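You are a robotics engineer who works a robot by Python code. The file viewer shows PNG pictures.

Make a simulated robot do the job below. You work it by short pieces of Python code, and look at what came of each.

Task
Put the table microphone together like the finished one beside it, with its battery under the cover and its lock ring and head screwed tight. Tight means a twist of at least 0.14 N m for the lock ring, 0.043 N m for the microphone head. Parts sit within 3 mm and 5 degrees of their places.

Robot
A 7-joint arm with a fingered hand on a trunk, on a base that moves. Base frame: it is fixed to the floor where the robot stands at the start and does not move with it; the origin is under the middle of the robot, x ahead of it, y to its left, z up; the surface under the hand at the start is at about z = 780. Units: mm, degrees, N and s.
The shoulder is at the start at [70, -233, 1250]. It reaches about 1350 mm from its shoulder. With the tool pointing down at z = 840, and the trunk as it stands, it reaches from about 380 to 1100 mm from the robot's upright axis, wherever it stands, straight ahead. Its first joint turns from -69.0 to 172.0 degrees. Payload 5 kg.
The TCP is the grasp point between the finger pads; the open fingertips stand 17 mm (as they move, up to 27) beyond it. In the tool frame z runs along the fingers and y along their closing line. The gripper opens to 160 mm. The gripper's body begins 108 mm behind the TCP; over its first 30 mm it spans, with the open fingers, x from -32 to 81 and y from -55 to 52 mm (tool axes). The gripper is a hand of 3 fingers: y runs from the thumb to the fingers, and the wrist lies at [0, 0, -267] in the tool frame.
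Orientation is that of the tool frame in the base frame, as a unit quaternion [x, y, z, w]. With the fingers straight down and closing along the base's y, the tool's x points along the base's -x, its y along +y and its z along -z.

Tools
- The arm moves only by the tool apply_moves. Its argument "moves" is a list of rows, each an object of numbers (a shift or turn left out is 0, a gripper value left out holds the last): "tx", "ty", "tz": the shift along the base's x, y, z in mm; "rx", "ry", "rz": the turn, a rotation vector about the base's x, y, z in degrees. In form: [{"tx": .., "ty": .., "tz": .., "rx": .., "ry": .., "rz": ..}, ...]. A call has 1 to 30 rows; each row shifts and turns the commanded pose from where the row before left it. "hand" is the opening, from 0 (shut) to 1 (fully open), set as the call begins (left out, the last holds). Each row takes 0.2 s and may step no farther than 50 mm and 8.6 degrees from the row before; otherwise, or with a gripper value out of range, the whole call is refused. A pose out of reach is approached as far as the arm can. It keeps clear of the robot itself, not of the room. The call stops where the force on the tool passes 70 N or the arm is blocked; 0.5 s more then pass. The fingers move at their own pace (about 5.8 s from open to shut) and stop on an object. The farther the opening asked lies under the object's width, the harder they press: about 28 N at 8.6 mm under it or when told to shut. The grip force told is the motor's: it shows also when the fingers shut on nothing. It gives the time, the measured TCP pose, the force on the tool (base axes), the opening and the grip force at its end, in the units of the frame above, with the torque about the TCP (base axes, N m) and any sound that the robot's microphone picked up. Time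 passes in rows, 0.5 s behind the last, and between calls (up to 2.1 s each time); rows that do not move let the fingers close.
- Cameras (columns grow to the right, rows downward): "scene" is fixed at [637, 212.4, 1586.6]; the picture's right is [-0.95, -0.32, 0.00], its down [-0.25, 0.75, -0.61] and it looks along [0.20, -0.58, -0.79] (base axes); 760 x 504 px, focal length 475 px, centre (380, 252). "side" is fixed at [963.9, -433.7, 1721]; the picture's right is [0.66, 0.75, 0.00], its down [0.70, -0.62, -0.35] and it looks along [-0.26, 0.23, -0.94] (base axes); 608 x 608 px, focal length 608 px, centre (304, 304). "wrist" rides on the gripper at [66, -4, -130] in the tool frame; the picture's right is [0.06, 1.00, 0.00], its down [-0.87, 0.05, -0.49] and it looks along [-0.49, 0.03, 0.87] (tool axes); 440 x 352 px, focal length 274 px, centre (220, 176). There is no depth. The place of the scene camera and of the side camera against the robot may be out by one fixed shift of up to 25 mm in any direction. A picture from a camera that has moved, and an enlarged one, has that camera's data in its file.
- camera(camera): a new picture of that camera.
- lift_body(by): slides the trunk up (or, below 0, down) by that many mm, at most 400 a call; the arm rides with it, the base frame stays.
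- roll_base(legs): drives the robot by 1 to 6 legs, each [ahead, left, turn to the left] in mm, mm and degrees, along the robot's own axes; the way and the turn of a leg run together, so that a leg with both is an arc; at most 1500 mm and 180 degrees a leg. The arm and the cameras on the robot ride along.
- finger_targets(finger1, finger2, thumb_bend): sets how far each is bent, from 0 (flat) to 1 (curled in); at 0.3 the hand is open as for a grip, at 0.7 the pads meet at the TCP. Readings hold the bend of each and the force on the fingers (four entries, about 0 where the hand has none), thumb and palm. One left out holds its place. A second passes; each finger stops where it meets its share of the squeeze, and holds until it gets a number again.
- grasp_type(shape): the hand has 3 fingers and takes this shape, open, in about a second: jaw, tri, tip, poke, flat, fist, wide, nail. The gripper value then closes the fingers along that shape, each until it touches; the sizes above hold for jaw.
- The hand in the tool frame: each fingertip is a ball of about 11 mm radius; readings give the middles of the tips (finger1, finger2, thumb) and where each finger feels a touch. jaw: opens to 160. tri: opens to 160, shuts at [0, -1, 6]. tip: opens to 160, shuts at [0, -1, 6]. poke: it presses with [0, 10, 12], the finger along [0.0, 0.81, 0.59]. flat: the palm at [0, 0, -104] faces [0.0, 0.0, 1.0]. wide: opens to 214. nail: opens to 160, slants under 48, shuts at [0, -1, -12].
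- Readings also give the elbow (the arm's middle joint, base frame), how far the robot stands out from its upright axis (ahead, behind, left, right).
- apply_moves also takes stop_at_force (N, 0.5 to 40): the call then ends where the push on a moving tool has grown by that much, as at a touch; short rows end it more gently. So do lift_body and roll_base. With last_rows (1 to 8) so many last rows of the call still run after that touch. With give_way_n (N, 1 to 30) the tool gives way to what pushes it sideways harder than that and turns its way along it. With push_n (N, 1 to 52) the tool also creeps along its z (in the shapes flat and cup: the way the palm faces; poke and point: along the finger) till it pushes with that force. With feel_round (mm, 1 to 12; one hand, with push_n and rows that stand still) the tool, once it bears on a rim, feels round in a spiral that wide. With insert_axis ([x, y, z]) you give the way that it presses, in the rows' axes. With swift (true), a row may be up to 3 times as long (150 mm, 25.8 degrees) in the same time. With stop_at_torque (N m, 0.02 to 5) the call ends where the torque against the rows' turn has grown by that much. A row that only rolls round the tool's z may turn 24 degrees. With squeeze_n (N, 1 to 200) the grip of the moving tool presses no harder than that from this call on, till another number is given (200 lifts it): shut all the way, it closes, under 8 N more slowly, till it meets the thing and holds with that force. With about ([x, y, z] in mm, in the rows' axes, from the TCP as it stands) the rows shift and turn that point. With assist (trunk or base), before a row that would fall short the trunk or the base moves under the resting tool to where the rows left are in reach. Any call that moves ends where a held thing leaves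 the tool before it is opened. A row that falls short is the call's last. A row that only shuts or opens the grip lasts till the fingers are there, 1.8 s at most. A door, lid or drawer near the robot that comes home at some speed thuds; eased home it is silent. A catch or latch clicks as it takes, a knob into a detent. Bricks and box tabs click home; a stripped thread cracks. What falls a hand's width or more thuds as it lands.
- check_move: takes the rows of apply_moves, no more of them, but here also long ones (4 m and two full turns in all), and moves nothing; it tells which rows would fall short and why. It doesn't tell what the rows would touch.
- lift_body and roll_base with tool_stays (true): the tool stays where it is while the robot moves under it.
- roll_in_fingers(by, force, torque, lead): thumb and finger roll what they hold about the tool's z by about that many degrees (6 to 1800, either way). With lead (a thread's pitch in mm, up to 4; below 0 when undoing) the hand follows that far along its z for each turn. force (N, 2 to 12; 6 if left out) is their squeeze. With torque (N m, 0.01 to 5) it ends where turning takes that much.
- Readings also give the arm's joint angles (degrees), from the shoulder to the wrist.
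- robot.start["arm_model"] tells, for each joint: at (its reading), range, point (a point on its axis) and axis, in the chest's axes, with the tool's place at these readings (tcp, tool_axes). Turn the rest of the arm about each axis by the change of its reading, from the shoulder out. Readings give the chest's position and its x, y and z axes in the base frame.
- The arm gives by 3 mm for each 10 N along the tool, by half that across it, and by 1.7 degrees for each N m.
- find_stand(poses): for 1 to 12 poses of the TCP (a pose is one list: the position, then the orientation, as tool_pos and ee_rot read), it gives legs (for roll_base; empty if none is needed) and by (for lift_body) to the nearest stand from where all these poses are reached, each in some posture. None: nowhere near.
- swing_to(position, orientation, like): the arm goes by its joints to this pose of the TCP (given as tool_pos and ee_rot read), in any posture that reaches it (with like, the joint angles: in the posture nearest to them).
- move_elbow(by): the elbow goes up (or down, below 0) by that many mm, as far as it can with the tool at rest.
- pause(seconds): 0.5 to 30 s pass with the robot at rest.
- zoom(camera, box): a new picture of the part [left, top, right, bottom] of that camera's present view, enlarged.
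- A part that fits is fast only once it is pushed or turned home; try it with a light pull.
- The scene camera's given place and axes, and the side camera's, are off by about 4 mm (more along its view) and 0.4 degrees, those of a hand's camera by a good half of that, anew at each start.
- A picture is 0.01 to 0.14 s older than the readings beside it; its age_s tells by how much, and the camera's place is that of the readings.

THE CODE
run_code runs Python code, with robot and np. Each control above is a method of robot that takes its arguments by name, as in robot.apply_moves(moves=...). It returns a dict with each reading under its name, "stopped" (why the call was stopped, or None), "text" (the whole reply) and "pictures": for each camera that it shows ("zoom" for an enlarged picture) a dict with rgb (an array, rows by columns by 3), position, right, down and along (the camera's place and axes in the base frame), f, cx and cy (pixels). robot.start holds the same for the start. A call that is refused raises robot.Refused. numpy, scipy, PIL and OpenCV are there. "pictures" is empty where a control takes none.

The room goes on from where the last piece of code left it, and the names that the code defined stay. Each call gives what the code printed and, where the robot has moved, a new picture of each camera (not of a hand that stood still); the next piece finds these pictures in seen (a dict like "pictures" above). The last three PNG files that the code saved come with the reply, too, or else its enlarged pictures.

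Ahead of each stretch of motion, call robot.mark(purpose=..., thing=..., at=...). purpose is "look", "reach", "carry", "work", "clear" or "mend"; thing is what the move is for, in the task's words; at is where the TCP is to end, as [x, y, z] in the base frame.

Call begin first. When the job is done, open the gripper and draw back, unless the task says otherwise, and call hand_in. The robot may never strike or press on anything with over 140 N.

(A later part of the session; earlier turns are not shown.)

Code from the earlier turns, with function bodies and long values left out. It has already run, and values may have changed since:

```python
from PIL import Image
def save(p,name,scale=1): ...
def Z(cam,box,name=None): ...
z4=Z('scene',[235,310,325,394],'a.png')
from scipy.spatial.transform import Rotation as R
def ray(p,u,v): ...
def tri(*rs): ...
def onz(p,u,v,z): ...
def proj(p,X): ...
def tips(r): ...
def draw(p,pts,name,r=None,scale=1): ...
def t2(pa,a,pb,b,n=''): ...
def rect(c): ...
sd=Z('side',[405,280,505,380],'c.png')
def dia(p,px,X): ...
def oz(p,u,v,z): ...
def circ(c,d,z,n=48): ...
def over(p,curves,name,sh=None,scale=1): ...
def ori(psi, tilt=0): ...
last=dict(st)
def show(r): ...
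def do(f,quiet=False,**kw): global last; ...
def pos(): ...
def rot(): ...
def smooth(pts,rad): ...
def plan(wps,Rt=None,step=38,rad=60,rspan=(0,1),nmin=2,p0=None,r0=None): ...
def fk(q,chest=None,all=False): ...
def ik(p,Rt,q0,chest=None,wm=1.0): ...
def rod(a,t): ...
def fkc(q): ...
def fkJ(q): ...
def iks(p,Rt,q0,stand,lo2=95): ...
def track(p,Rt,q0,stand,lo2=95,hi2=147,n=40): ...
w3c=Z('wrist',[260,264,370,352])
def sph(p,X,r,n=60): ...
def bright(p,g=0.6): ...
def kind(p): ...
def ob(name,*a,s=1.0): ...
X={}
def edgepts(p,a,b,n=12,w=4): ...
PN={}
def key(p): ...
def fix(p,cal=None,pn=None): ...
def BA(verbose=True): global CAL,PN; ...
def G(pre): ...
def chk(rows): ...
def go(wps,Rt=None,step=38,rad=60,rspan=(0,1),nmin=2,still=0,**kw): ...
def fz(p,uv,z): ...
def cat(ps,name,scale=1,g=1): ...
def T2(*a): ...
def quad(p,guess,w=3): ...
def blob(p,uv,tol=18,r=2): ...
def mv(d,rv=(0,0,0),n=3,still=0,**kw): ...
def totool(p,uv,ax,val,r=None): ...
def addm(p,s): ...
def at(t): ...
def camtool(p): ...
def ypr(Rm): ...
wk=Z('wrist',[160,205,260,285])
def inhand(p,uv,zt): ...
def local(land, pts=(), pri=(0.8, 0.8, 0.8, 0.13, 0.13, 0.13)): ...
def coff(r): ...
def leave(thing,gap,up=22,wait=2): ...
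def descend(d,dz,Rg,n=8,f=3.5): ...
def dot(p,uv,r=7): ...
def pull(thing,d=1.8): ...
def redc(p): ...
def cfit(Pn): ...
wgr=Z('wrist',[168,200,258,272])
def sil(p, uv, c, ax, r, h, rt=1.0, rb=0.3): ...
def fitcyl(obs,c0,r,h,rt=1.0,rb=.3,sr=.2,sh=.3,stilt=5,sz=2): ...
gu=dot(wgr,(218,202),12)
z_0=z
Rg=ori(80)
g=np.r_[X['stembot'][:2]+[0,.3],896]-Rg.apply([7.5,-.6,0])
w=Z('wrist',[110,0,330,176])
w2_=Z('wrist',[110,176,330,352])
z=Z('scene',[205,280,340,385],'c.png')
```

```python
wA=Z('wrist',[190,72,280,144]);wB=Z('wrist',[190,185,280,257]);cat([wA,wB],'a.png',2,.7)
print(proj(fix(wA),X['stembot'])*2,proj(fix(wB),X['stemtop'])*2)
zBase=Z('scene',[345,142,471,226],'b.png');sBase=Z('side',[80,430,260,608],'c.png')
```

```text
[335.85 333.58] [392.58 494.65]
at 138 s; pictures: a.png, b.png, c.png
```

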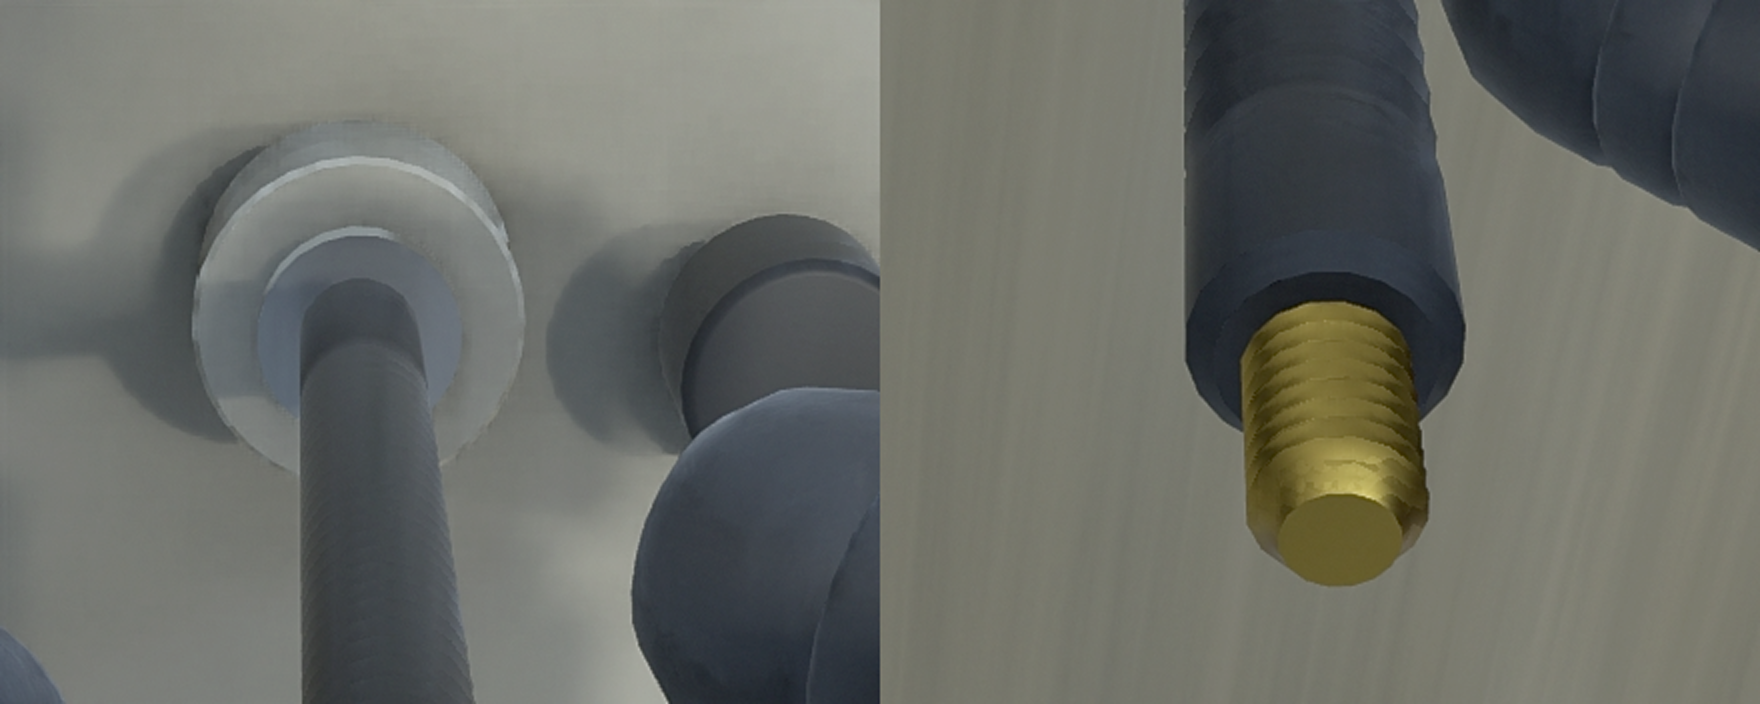

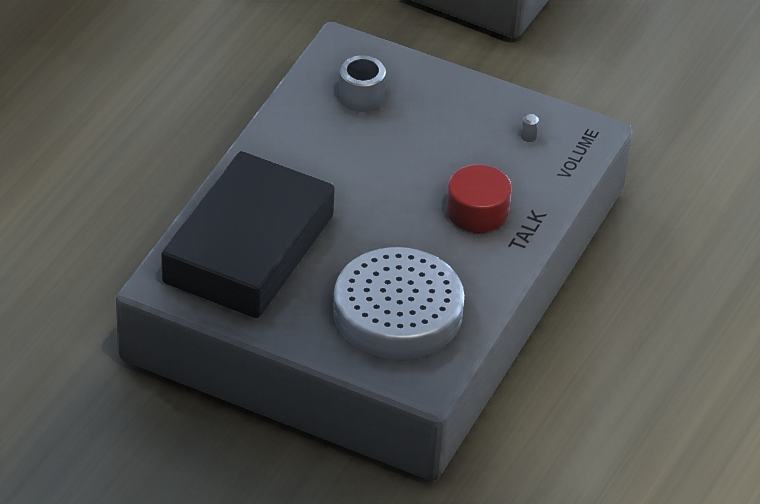

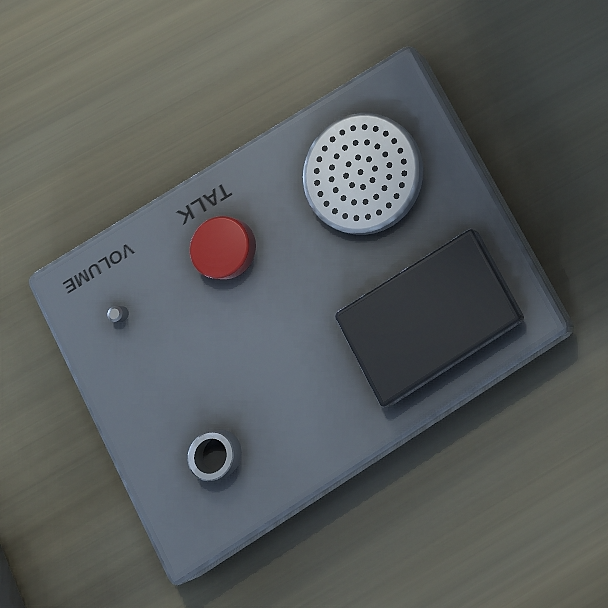

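```python
X.pop('gtop',None)
ob('gtop',wgr,gu,s=2);ob('gtop',zBase,dot(zBase,(399,291),3),sBase,dot(sBase,(360,172),4))
ob('stembot',wA,(180,167.5),s=2);ob('knob',wk,(193,150),s=2)
ob('stop2',wB,(230,270),s=3);ob('stop2',z4,(246,68),sd,(565,110),w3c,(233,274),s=2)
BA()
for n in ['socket','vol','talk','gtop','stembot','stop2','knob','ring','head','foam']: print(n,X[n])
pt,Rt=camtool(wA);print(pt,ypr(Rt),PN[key(wA)])
a=inhand(wA,(180,167.5),897-X['stembot'][2]);b=inhand(wB,(230,270),897-X['stop2'][2]);print(a,b)
m=a+(b-a)*(5.7-a[2])/(b[2]-a[2]);print(m)
print('dia',np.linalg.norm(inhand(wB,(305/2,170),-52)-inhand(wB,(585/2,170),-52)),np.linalg.norm(inhand(wB,(366/2,255),-60)-inhand(wB,(549/2,255),-60)))
```

```text
[[  7.19   9.46  -5.89  -0.15  -0.11  -0.05]
 [  9.48   3.22 -12.94  -0.2    0.02  -0.18]
 [ -3.17   0.94   2.61  -0.12  -0.02  -0.11]]
socket [ 867.03 -620.93  832.91]
vol [ 798.2  -619.66  828.82]
talk [ 805.91 -572.14  827.57]
gtop [ 819.83 -511.47  829.99]
stembot [929.29 -51.59 802.17]
stop2 [929.14 -50.96 958.59]
knob [892.1  -42.69 799.71]
ring [ 748.75 -131.53  800.08]
head [ 736.05 -176.77  819.52]
foam [821.04 -65.76 817.01]
[930.36 -48.36 896.35] [79.97  0.22  0.  ] [-0.95 -0.25  0.24 -0.01 -0.08  0.  ]
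[ 2.9   1.85 94.83] [  2.01   2.09 -61.59]
[2.4  1.99 5.7 ]
dia 10.129639041693768 6.174151020517266
at 138 s; pictures: none, as the robot has not moved
```

```python
mv(Rg.apply([-4.8,2.3,0]),n=3,hand=13/160)
wA=Z('wrist',[190,72,280,144]);wB=Z('wrist',[190,185,280,257]);cat([wA,wB],'a.png',2,.7)
```

```text
t 139.0 pos [930.0, -44.8, 895.1] ypr [79.93  0.25  0.06] F [-0.7, -0.3, 0.2] T [0.02, 0.02, -0.03] gap 14.2 grip 0.1 stop None
  tips [[14.7, 17.1, 4.9], [-15.2, 14.7, 4.8], [0.6, -14.3, 3.0]] ff [0.0, 0.0, 0.1, 0.0, 0.0, 0.1] q [-42.7, 129.0, 14.8, 99.8, -51.4, 21.3, -5.1]
   joints allow a turn about the tool's z of : [180.0, -180.0]
at 139 s; pictures: scene, wrist, side, a.png
```

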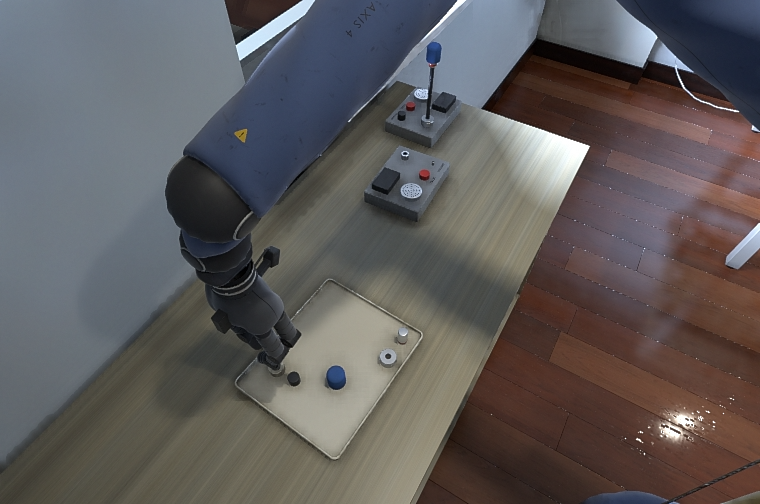

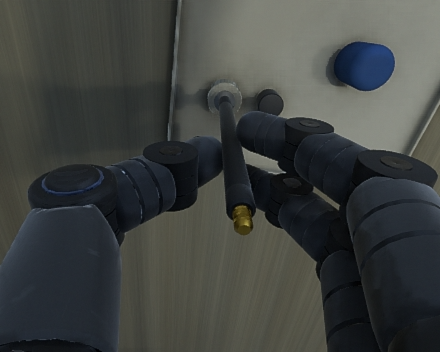

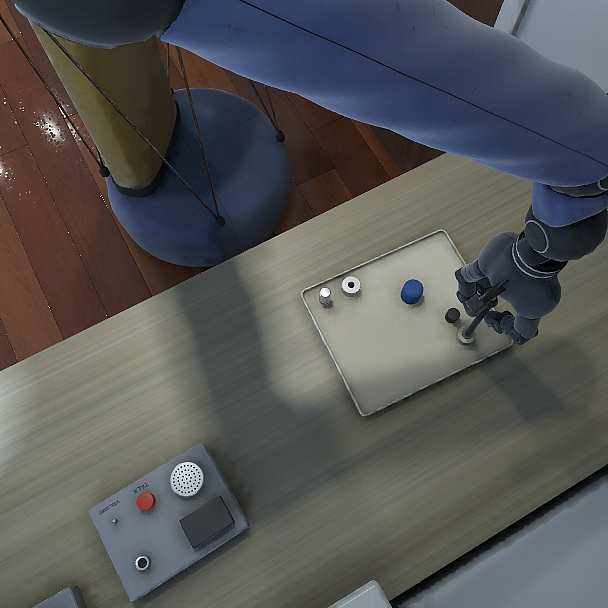

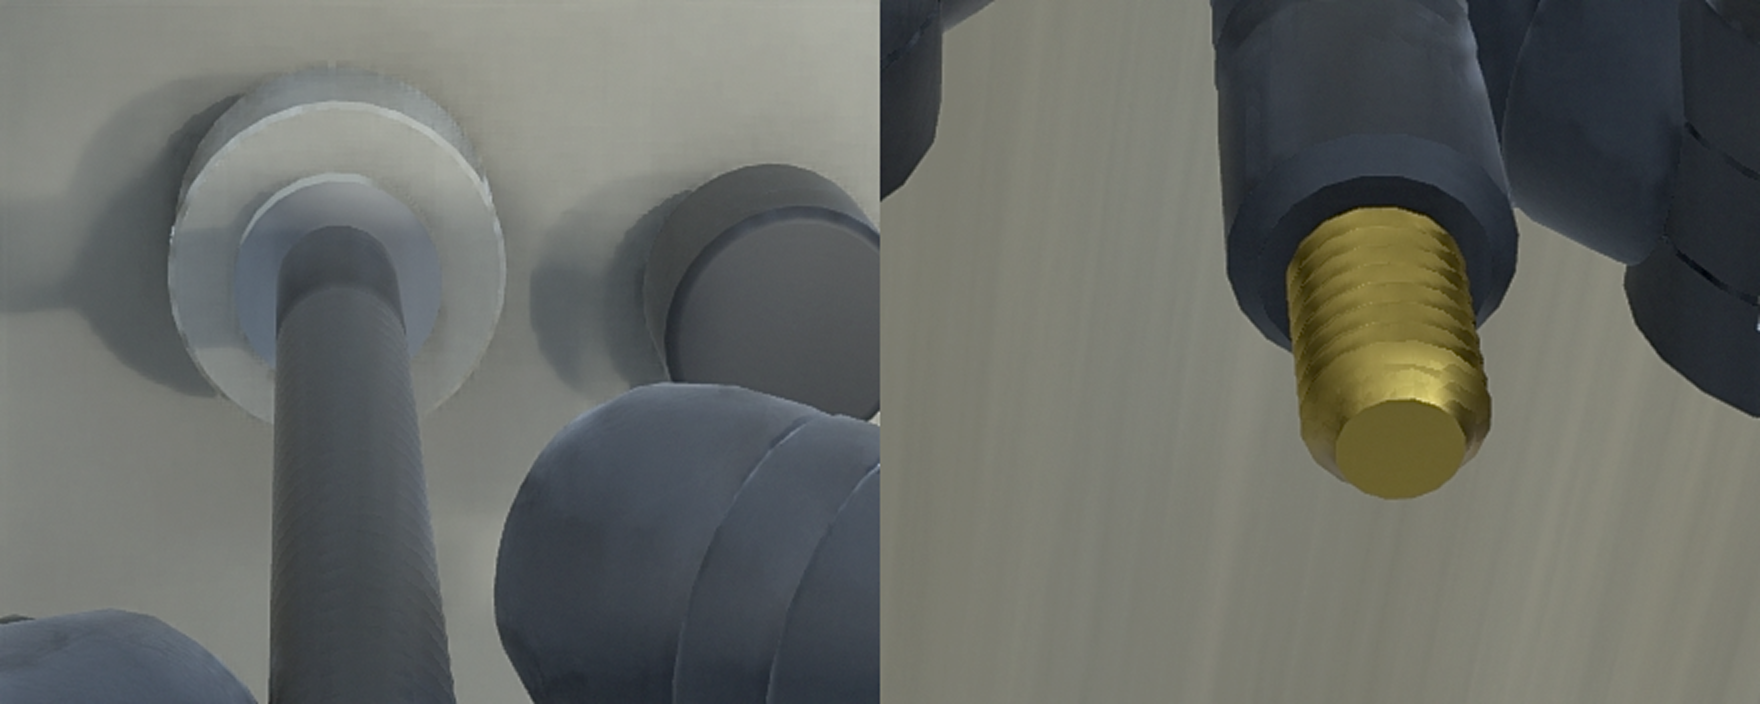

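```python
def stemhand(ua,ub,za=94.3,L=156.4):
    a=inhand(wA,np.array(ua)/2,za);b=inhand(wB,np.array(ub)/2,za-L);m=a+(b-a)*(5-a[2])/(b[2]-a[2]);print('collar',a,'top',b,'pinch',m,'lean',np.degrees((b-a)[:2]/L));return a,b
stemhand((338,282),(520,449));print(last['text'])
```

```text
collar [ 7.31 -0.33 94.3 ] top [  6.49   3.57 -62.1 ] pinch [6.84 1.9  5.  ] lean [-0.3   1.43]
time_s: 139.0
tool_pos: [930.0, -44.8, 895.1]
ee_rot: [-0.642, 0.766, -0.001, -0.002]
wrist_force: [-0.7, -0.3, 0.2]
torque: [0.02, 0.02, -0.03]
finger_gap: 14.2
finger_force: 0.1
shape: jaw
bend: [0.67, 0.68, 0.67]
finger forces: [0.0, 0.0, 0.1, 0.0, 0.0, 0.1]
fingertips: [[14.7, 17.1, 4.9], [-15.2, 14.7, 4.8], [0.6, -14.3, 3.0]]
joint angles: [-42.7, 129.0, 14.8, 99.8, -51.4, 21.3, -5.1]
elbow: [673.4, -315.0, 1487.4]
joints allow a turn about the tool's z of: [180.0, -180.0]
trunk travel left (down, up): [-639.0, 301.0]
robot x, y, heading: [1.4, -2.4, 37.6]
stands out: [770.0, 280.0, 280.0, 768.0]
chest position: [9.0, -2.1, 1247.5]
chest axes: [[0.7924, 0.61, -0.0038], [-0.61, 0.7924, 0.0055], [0.0064, -0.002, 1.0]]
at 139 s; pictures: none, as the robot has not moved
```

```python
do(robot.apply_moves,moves=[{'tz':0}],hand=0,squeeze_n=12)
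wA=Z('wrist',[190,72,280,144]);wB=Z('wrist',[190,185,280,257]);cat([wA,wB],'a.png',2,.7)
s=Z('side',[420,260,540,380],'b.png')
```

```text
t 140.8 pos [930.0, -44.9, 894.9] ypr [79.93  0.34  0.13] F [-0.8, 0.4, 1.5] T [-0.03, 0.02, 0.02] gap 0.0 grip 12.0 stop None
  tips [[14.5, 12.6, 6.9], [-14.5, 8.3, 5.2], [-0.4, -12.0, 4.3]] ff [3.6, 0.0, 0.0, 0.1, 3.6, 0.0] q [-42.7, 129.0, 14.8, 99.8, -51.4, 21.3, -5.1]
   mean force : [0.24, -0.01, 0.59]
   touch : [[10.5, 5.3, 7.3], None, [5.6, -3.6, 4.4]]
   joints allow a turn about the tool's z of : [180.0, -180.0]
at 141 s; pictures: scene, wrist, side, a.png, b.png
```

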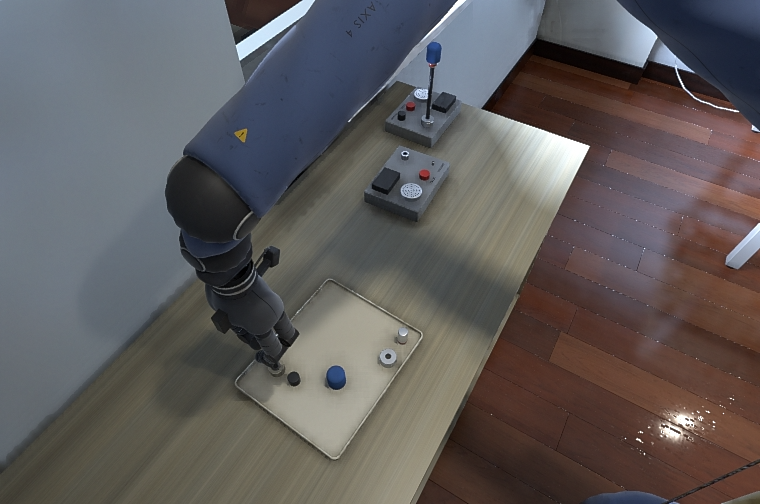

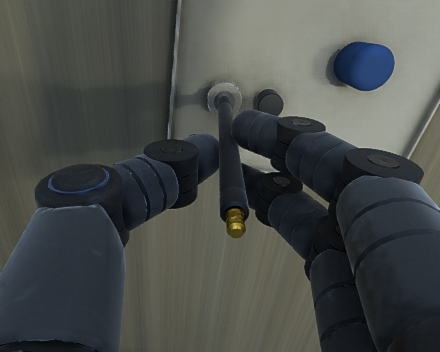

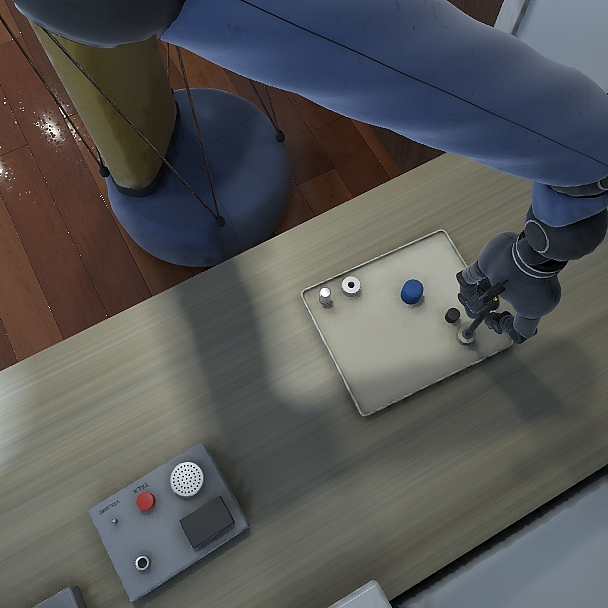

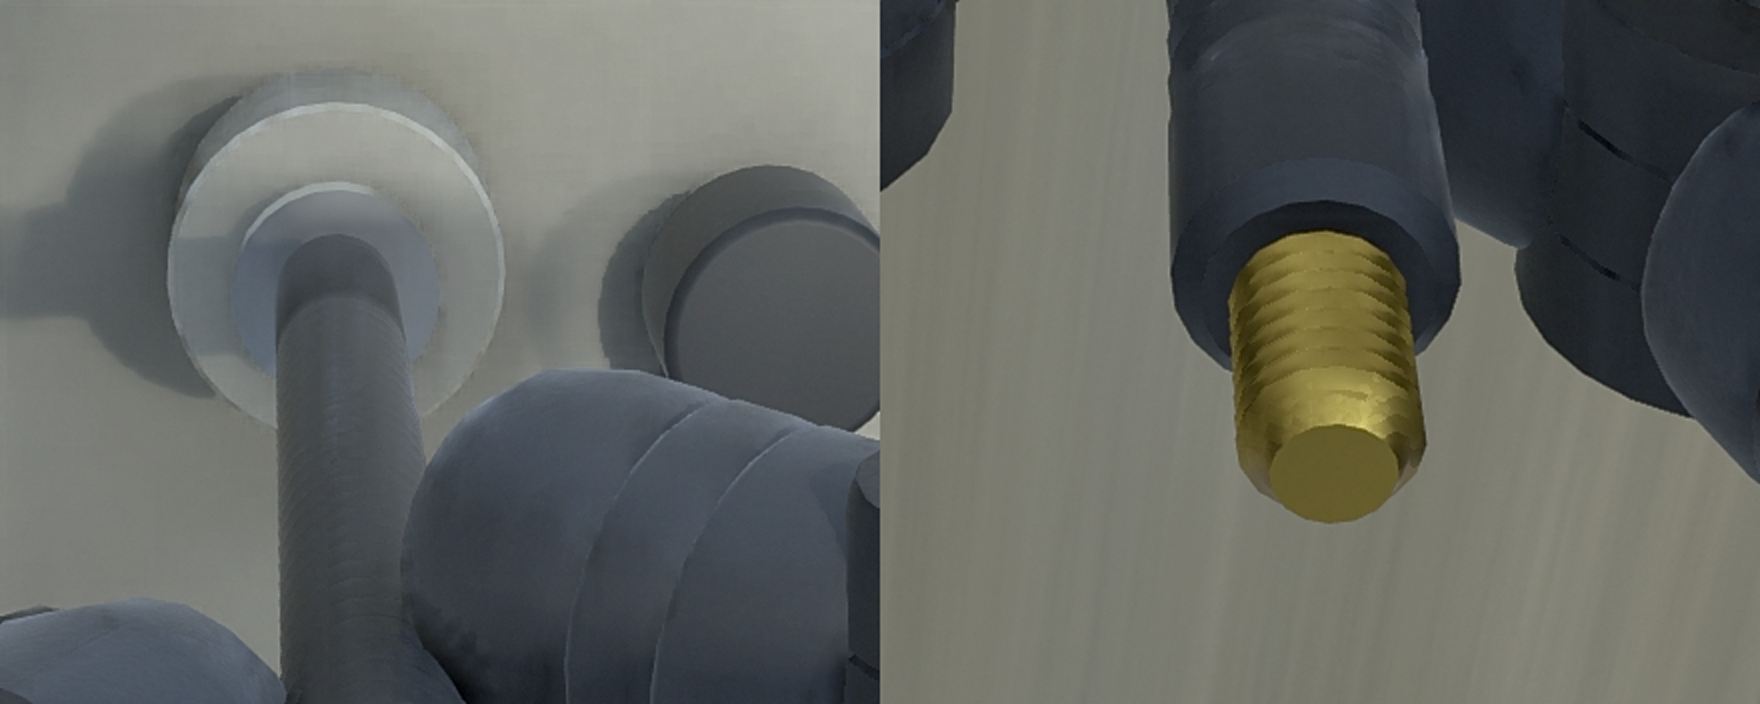

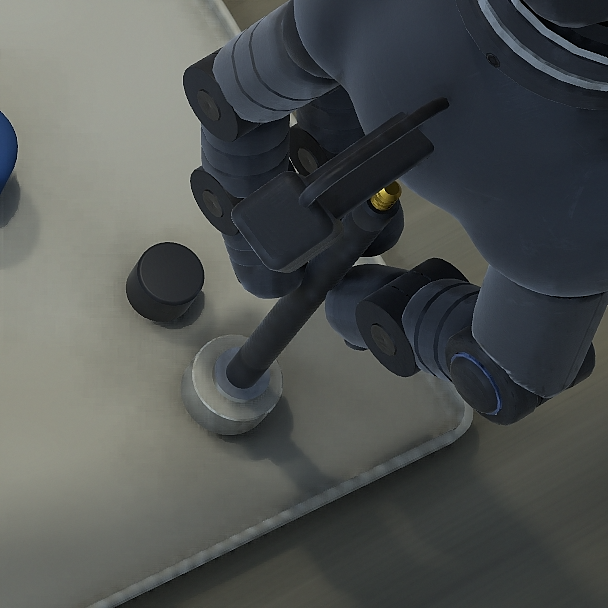

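```python
stemhand((336,291),(454,473),za=93.3)
robot.mark(purpose='carry',thing='gooseneck',at=[868,-613,930])
do(robot.apply_moves,moves=[{'tz':0},{'tz':1},{'tz':2},{'tz':3},{'tz':2}],hand=0,squeeze_n=26)
wA=Z('wrist',[190,72,280,144]);wB=Z('wrist',[190,185,280,257]);cat([wA,wB],'a.png',2,.7)
s=Z('side',[420,260,540,380],'b.png')
```

```text
collar [ 6.82 -0.47 93.3 ] top [  6.21   1.41 -63.1 ] pinch [6.48 0.59 5.  ] lean [-0.22  0.69]
t 142.3 pos [930.2, -45.1, 902.4] ypr [79.93  0.34  0.13] F [-0.2, 0.0, -1.7] T [-0.02, 0.01, 0.03] gap 0.0 grip 21.6 stop None
  tips [[14.5, 12.6, 6.9], [-15.0, 2.0, 3.6], [0.1, -9.4, 4.3]] ff [11.9, 0.0, 0.0, 0.0, 13.7, 0.0] q [-41.9, 129.1, 14.6, 99.9, -51.9, 21.7, -5.2]
   touch : [[10.8, 7.9, 7.0], None, [2.2, -0.4, 4.1]]
   joints allow a turn about the tool's z of : [180.0, -180.0]
at 142 s; pictures: scene, wrist, side, a.png, b.png
```

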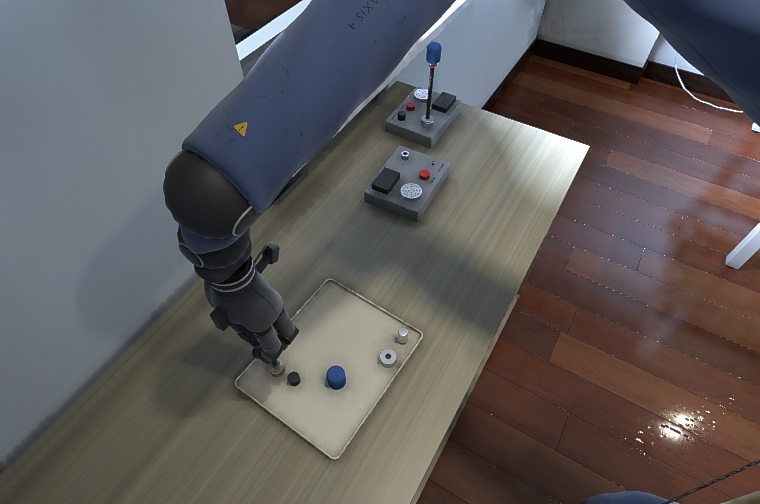

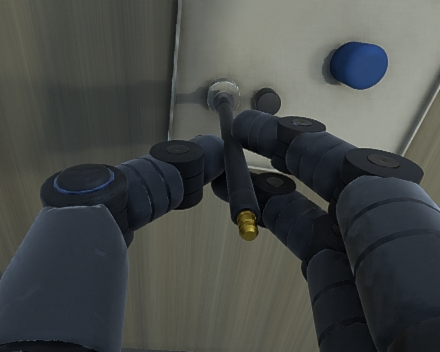

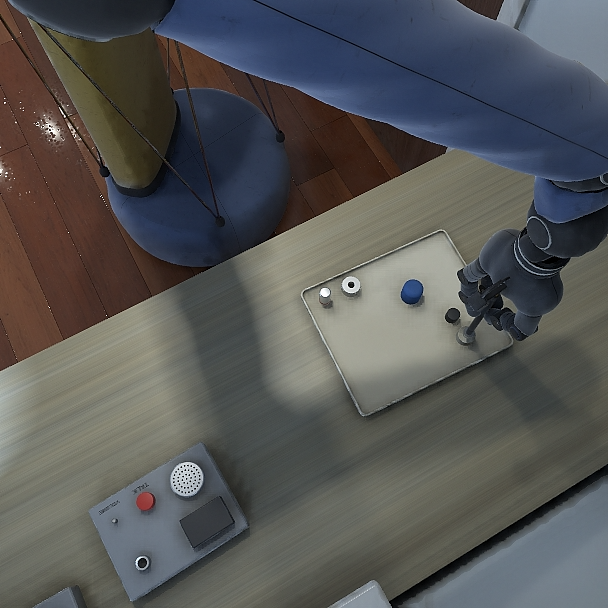

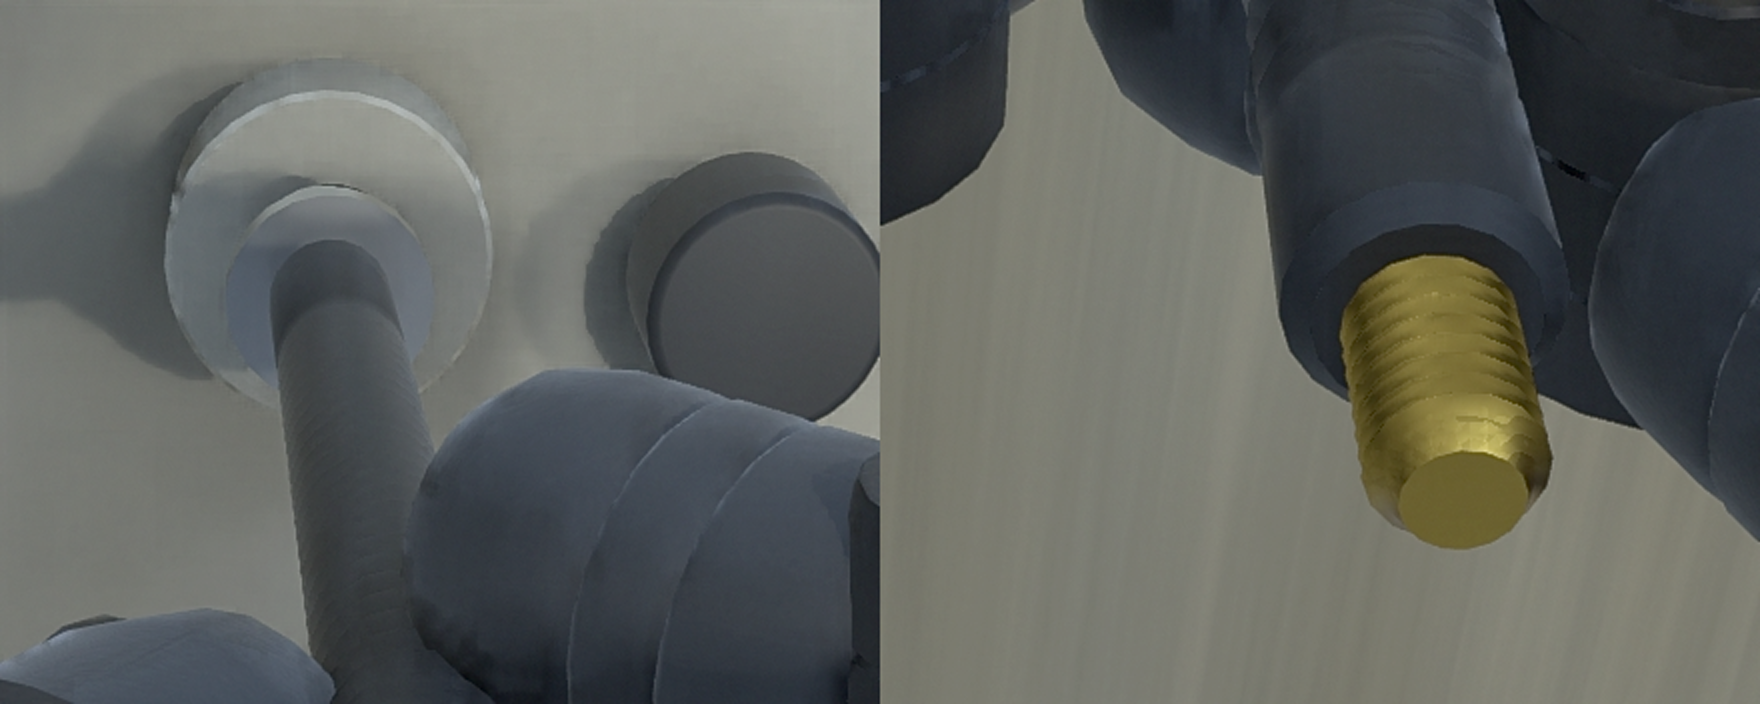

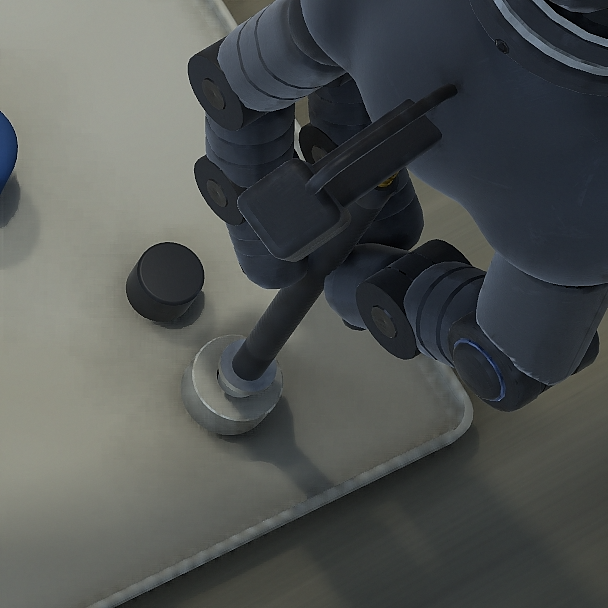

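```python
stemhand((329,296),(583,500),za=93.3)
do(robot.apply_moves,moves=[{'tz':3},{'tz':6},{'tz':10},{'tz':10},{'tz':6}])
wA=Z('wrist',[190,72,280,144]);wB=Z('wrist',[190,185,280,257]);cat([wA,wB],'a.png',2,.7)
s=Z('side',[420,255,520,355],'b.png')
```

```text
collar [ 6.38 -1.01 93.3 ] top [  5.36   5.66 -63.1 ] pinch [5.81 2.76 5.  ] lean [-0.37  2.44]
t 143.7 pos [930.5, -43.9, 938.2] ypr [79.93  0.16 -0.01] F [-0.1, 1.3, -0.1] T [0.0, 0.0, -0.02] gap 0.0 grip 26.1 stop None
  tips [[14.5, 12.6, 6.9], [-14.8, 0.6, 1.7], [0.5, -7.0, 4.3]] ff [18.1, 0.1, 0.0, 0.1, 23.3, 0.0] q [-38.7, 129.6, 14.2, 100.1, -53.9, 23.8, -5.7]
   touch : [[10.3, 7.3, 5.9], None, [1.1, -1.2, 4.4]]
   joints allow a turn about the tool's z of : [180.0, -170.0]
at 144 s; pictures: scene, wrist, side, a.png, b.png
```

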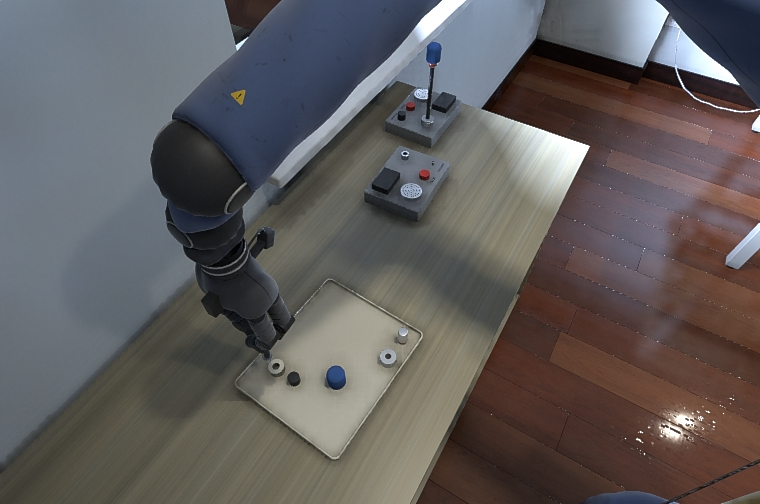

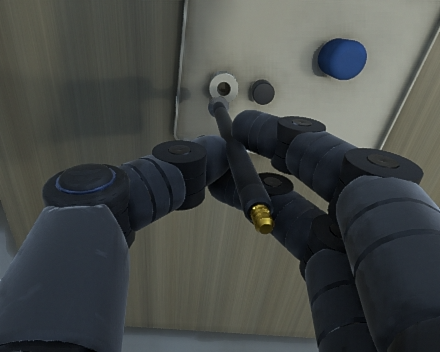

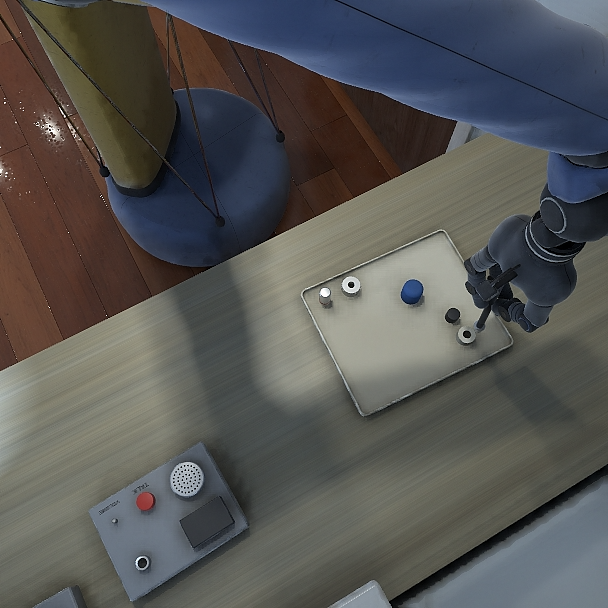

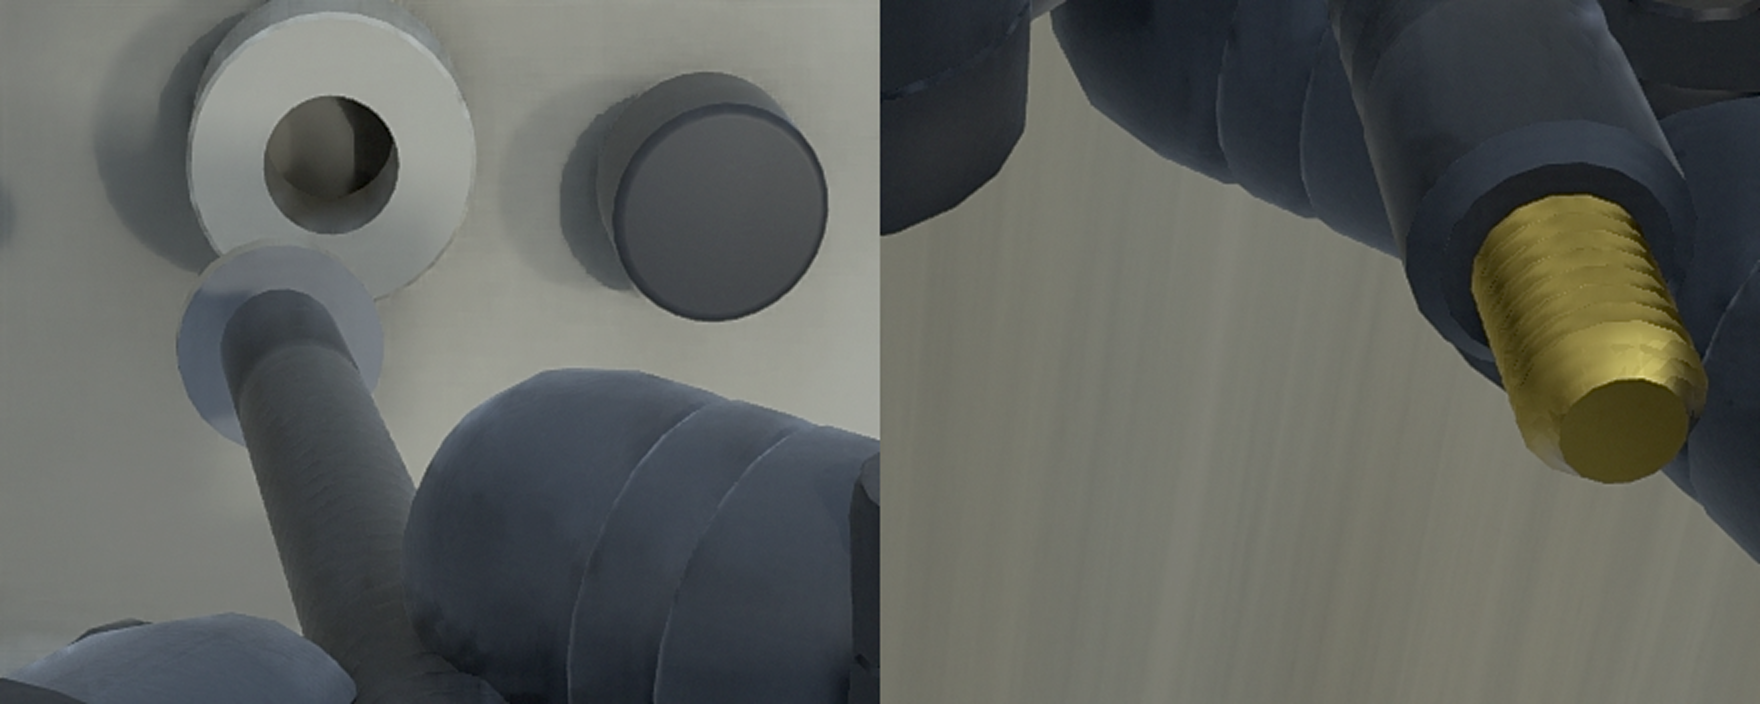

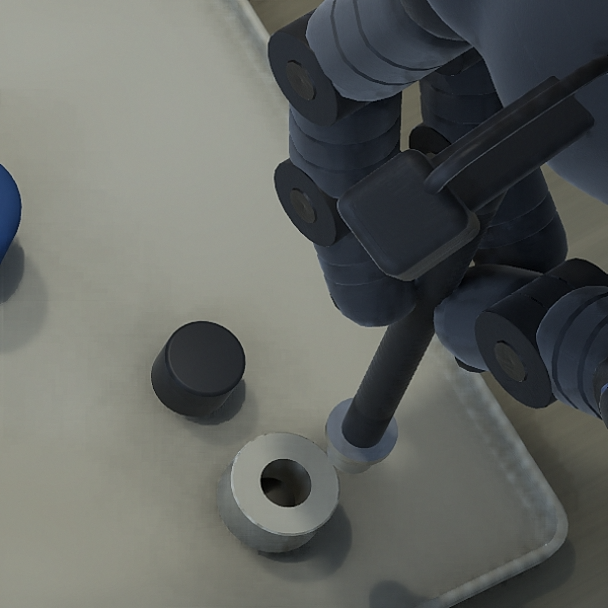

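```python
a,b=stemhand((280,346),(744,431),za=93.0,L=155.4)
T2(wA,(140,173),s,(362,428))
def upright(Rb,axis_tool):
    v=Rb.apply(axis_tool/np.linalg.norm(axis_tool));c=np.cross(v,[0,0,1]);return R.from_rotvec(c/np.linalg.norm(c)*np.arcsin(np.linalg.norm(c)))*Rb
Rg=upright(ori(80),b-a);print(ypr(Rg))
t=X['socket']+[0,1,26]-Rg.apply(a);print(t)
go([[925,-110,960],[t[0],t[1]+3,966],t],Rg,step=34,rad=25,rspan=(.1,.9),squeeze_n=20)
wA=Z('wrist',[190,72,280,144]);wB=Z('wrist',[190,185,280,257]);cat([wA,wB],'a.png',2,.7);addm(wA,last)
z=Z('scene',[365,115,445,168]);save(bright(z,.7),'b.png',2)
```

```text
collar [ 2.03 -4.81 93.  ] top [  7.95  10.59 -62.4 ] pinch [5.38 3.91 5.  ] lean [2.18 5.68]
[934.53 -48.93 851.38] [0.07, 0.07]
[80.11  2.17  5.66]
[ 872.3  -615.21  951.79]
t 148.1 pos [872.7, -618.1, 952.4] ypr [80.12  2.28  5.66] F [0.3, 1.0, -0.5] T [0.02, 0.0, 0.01] gap 0.0 grip 19.7 stop None
  tips [[14.5, 12.6, 6.9], [-14.9, 2.2, 2.7], [0.1, -9.2, 3.8]] ff [16.3, 0.0, 0.0, 0.0, 20.3, 0.0] q [5.9, 119.5, -49.8, 82.0, -57.8, 35.7, -57.0]
   touch : [[10.4, 7.2, 5.9], None, [1.0, -1.3, 6.0]]
   joints allow a turn about the tool's z of : [240.0, -190.0]
at 148 s; pictures: scene, wrist, side, a.png, b.png
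```

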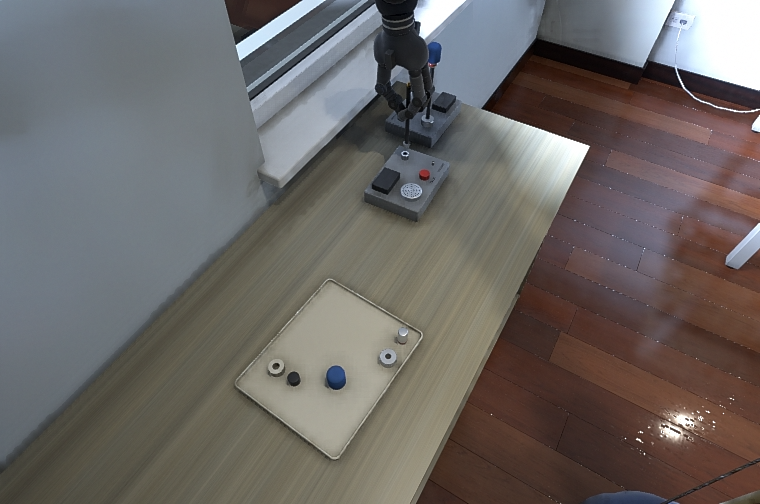

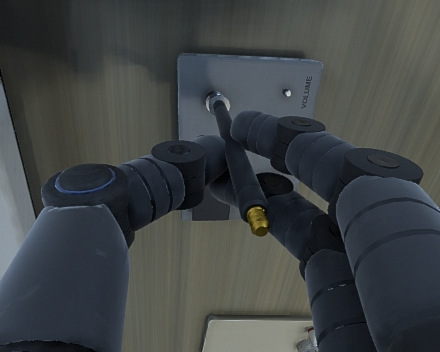

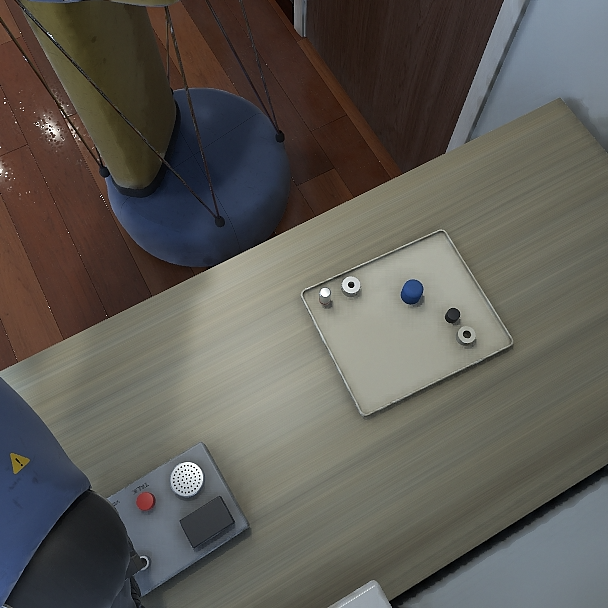

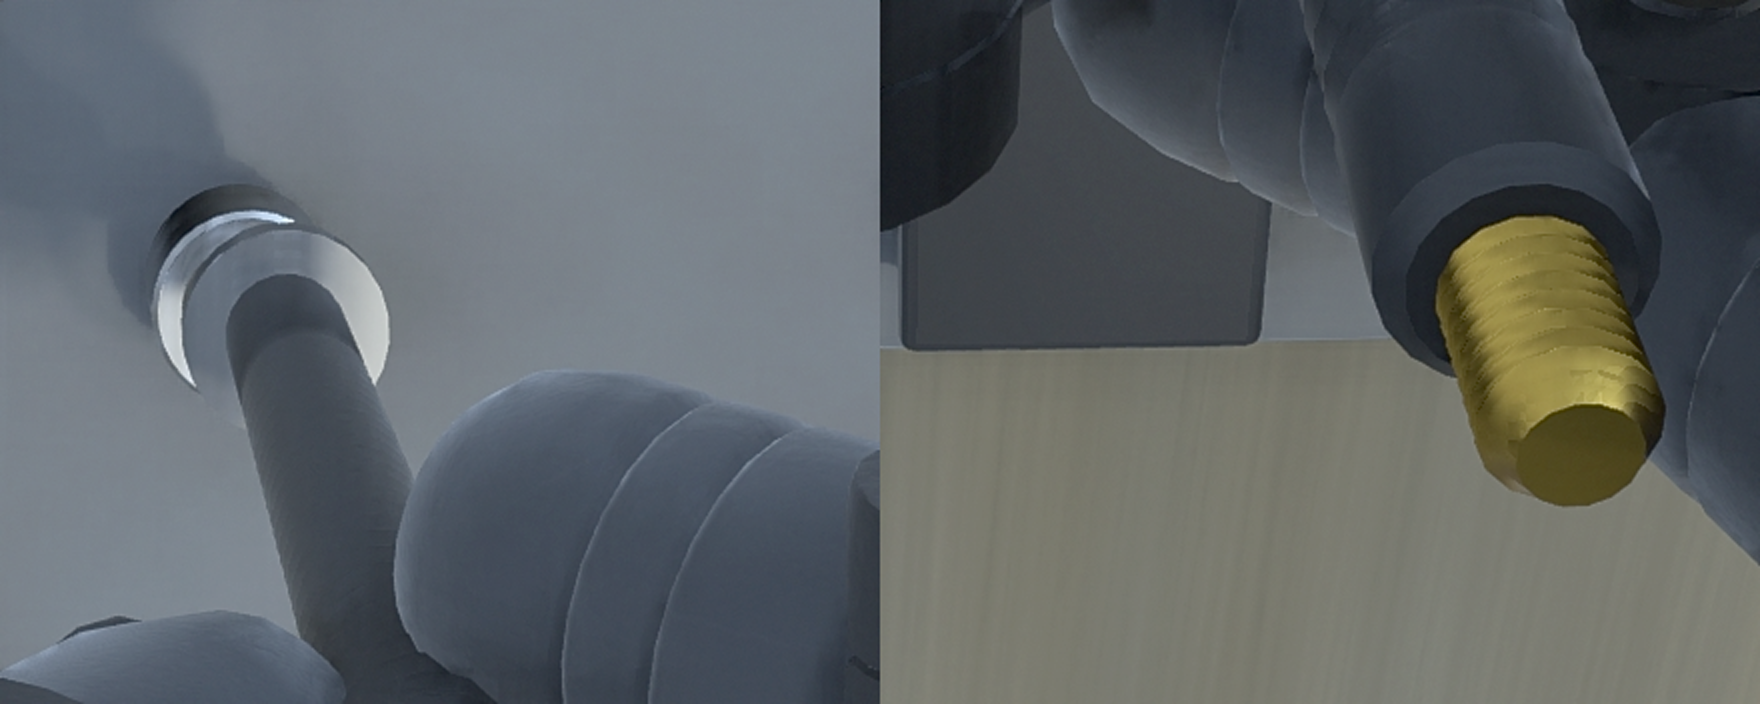

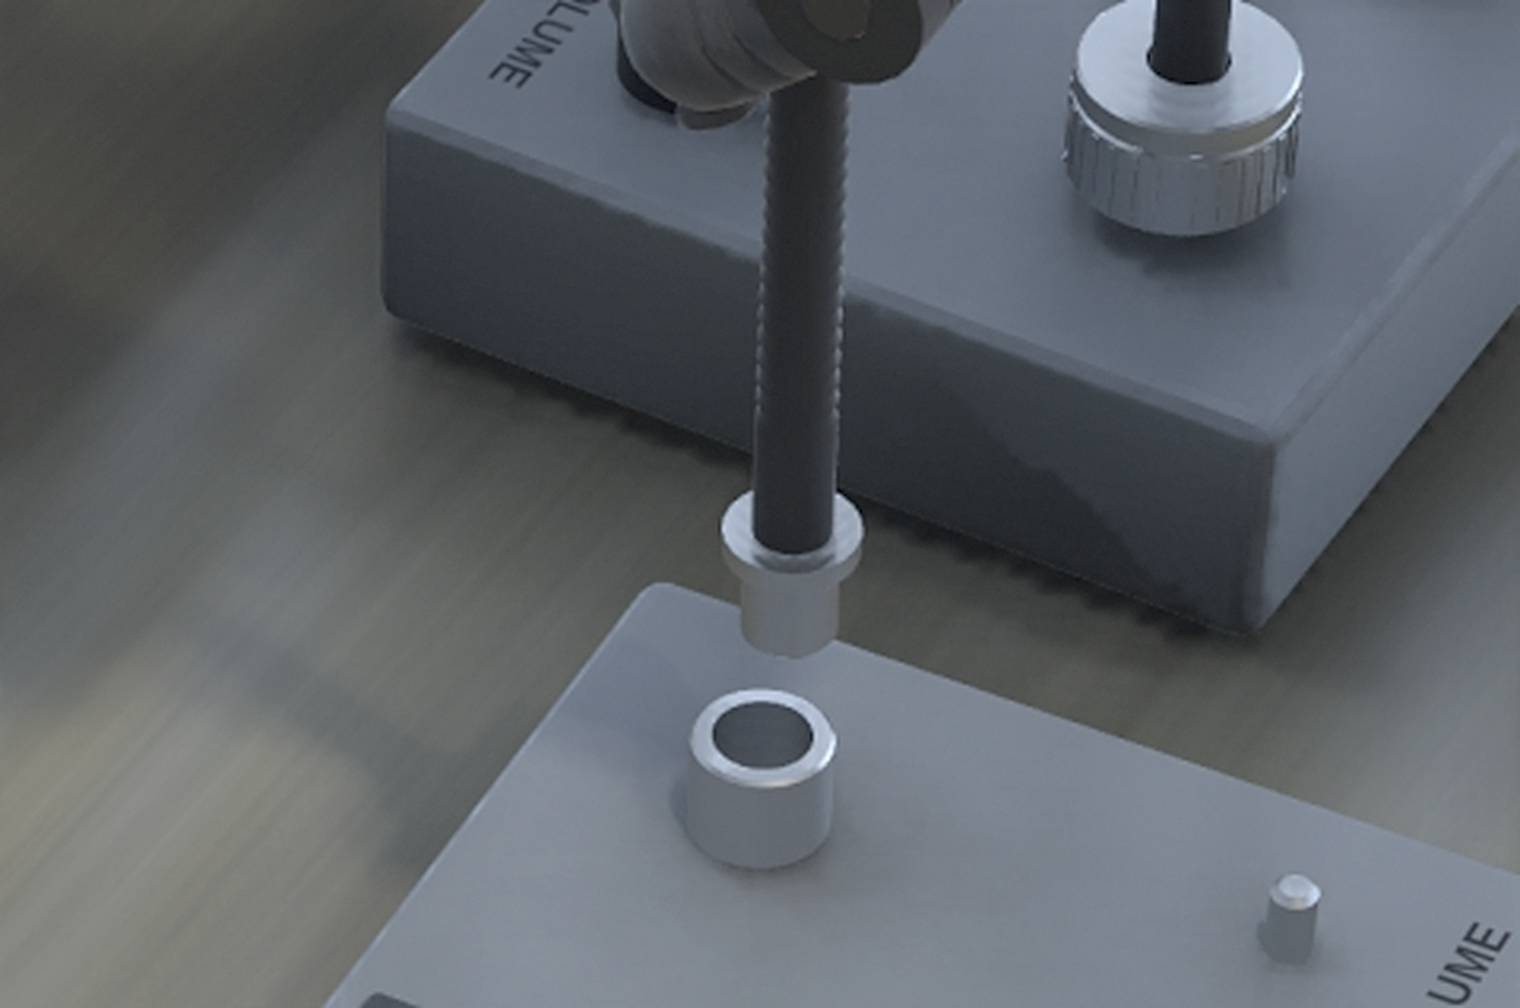

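```python
wv=Z('wrist',[248,61,328,125]);u0=proj(fix(wv),X['vol']);print(u0)
zt_=Z('scene',[370,65,450,118]);save(bright(zt_,.6),'b.png',2);save(wv,'c.png',2)
a,b=stemhand((286,331),(701,455),za=93.0,L=155.6)
```

```text
[223.09 178.47]
collar [ 3.37 -4.32 93.  ] top [  7.11   9.35 -62.6 ] pinch [5.49 3.41 5.  ] lean [1.38 5.04]
at 148 s; pictures: b.png, c.png
```

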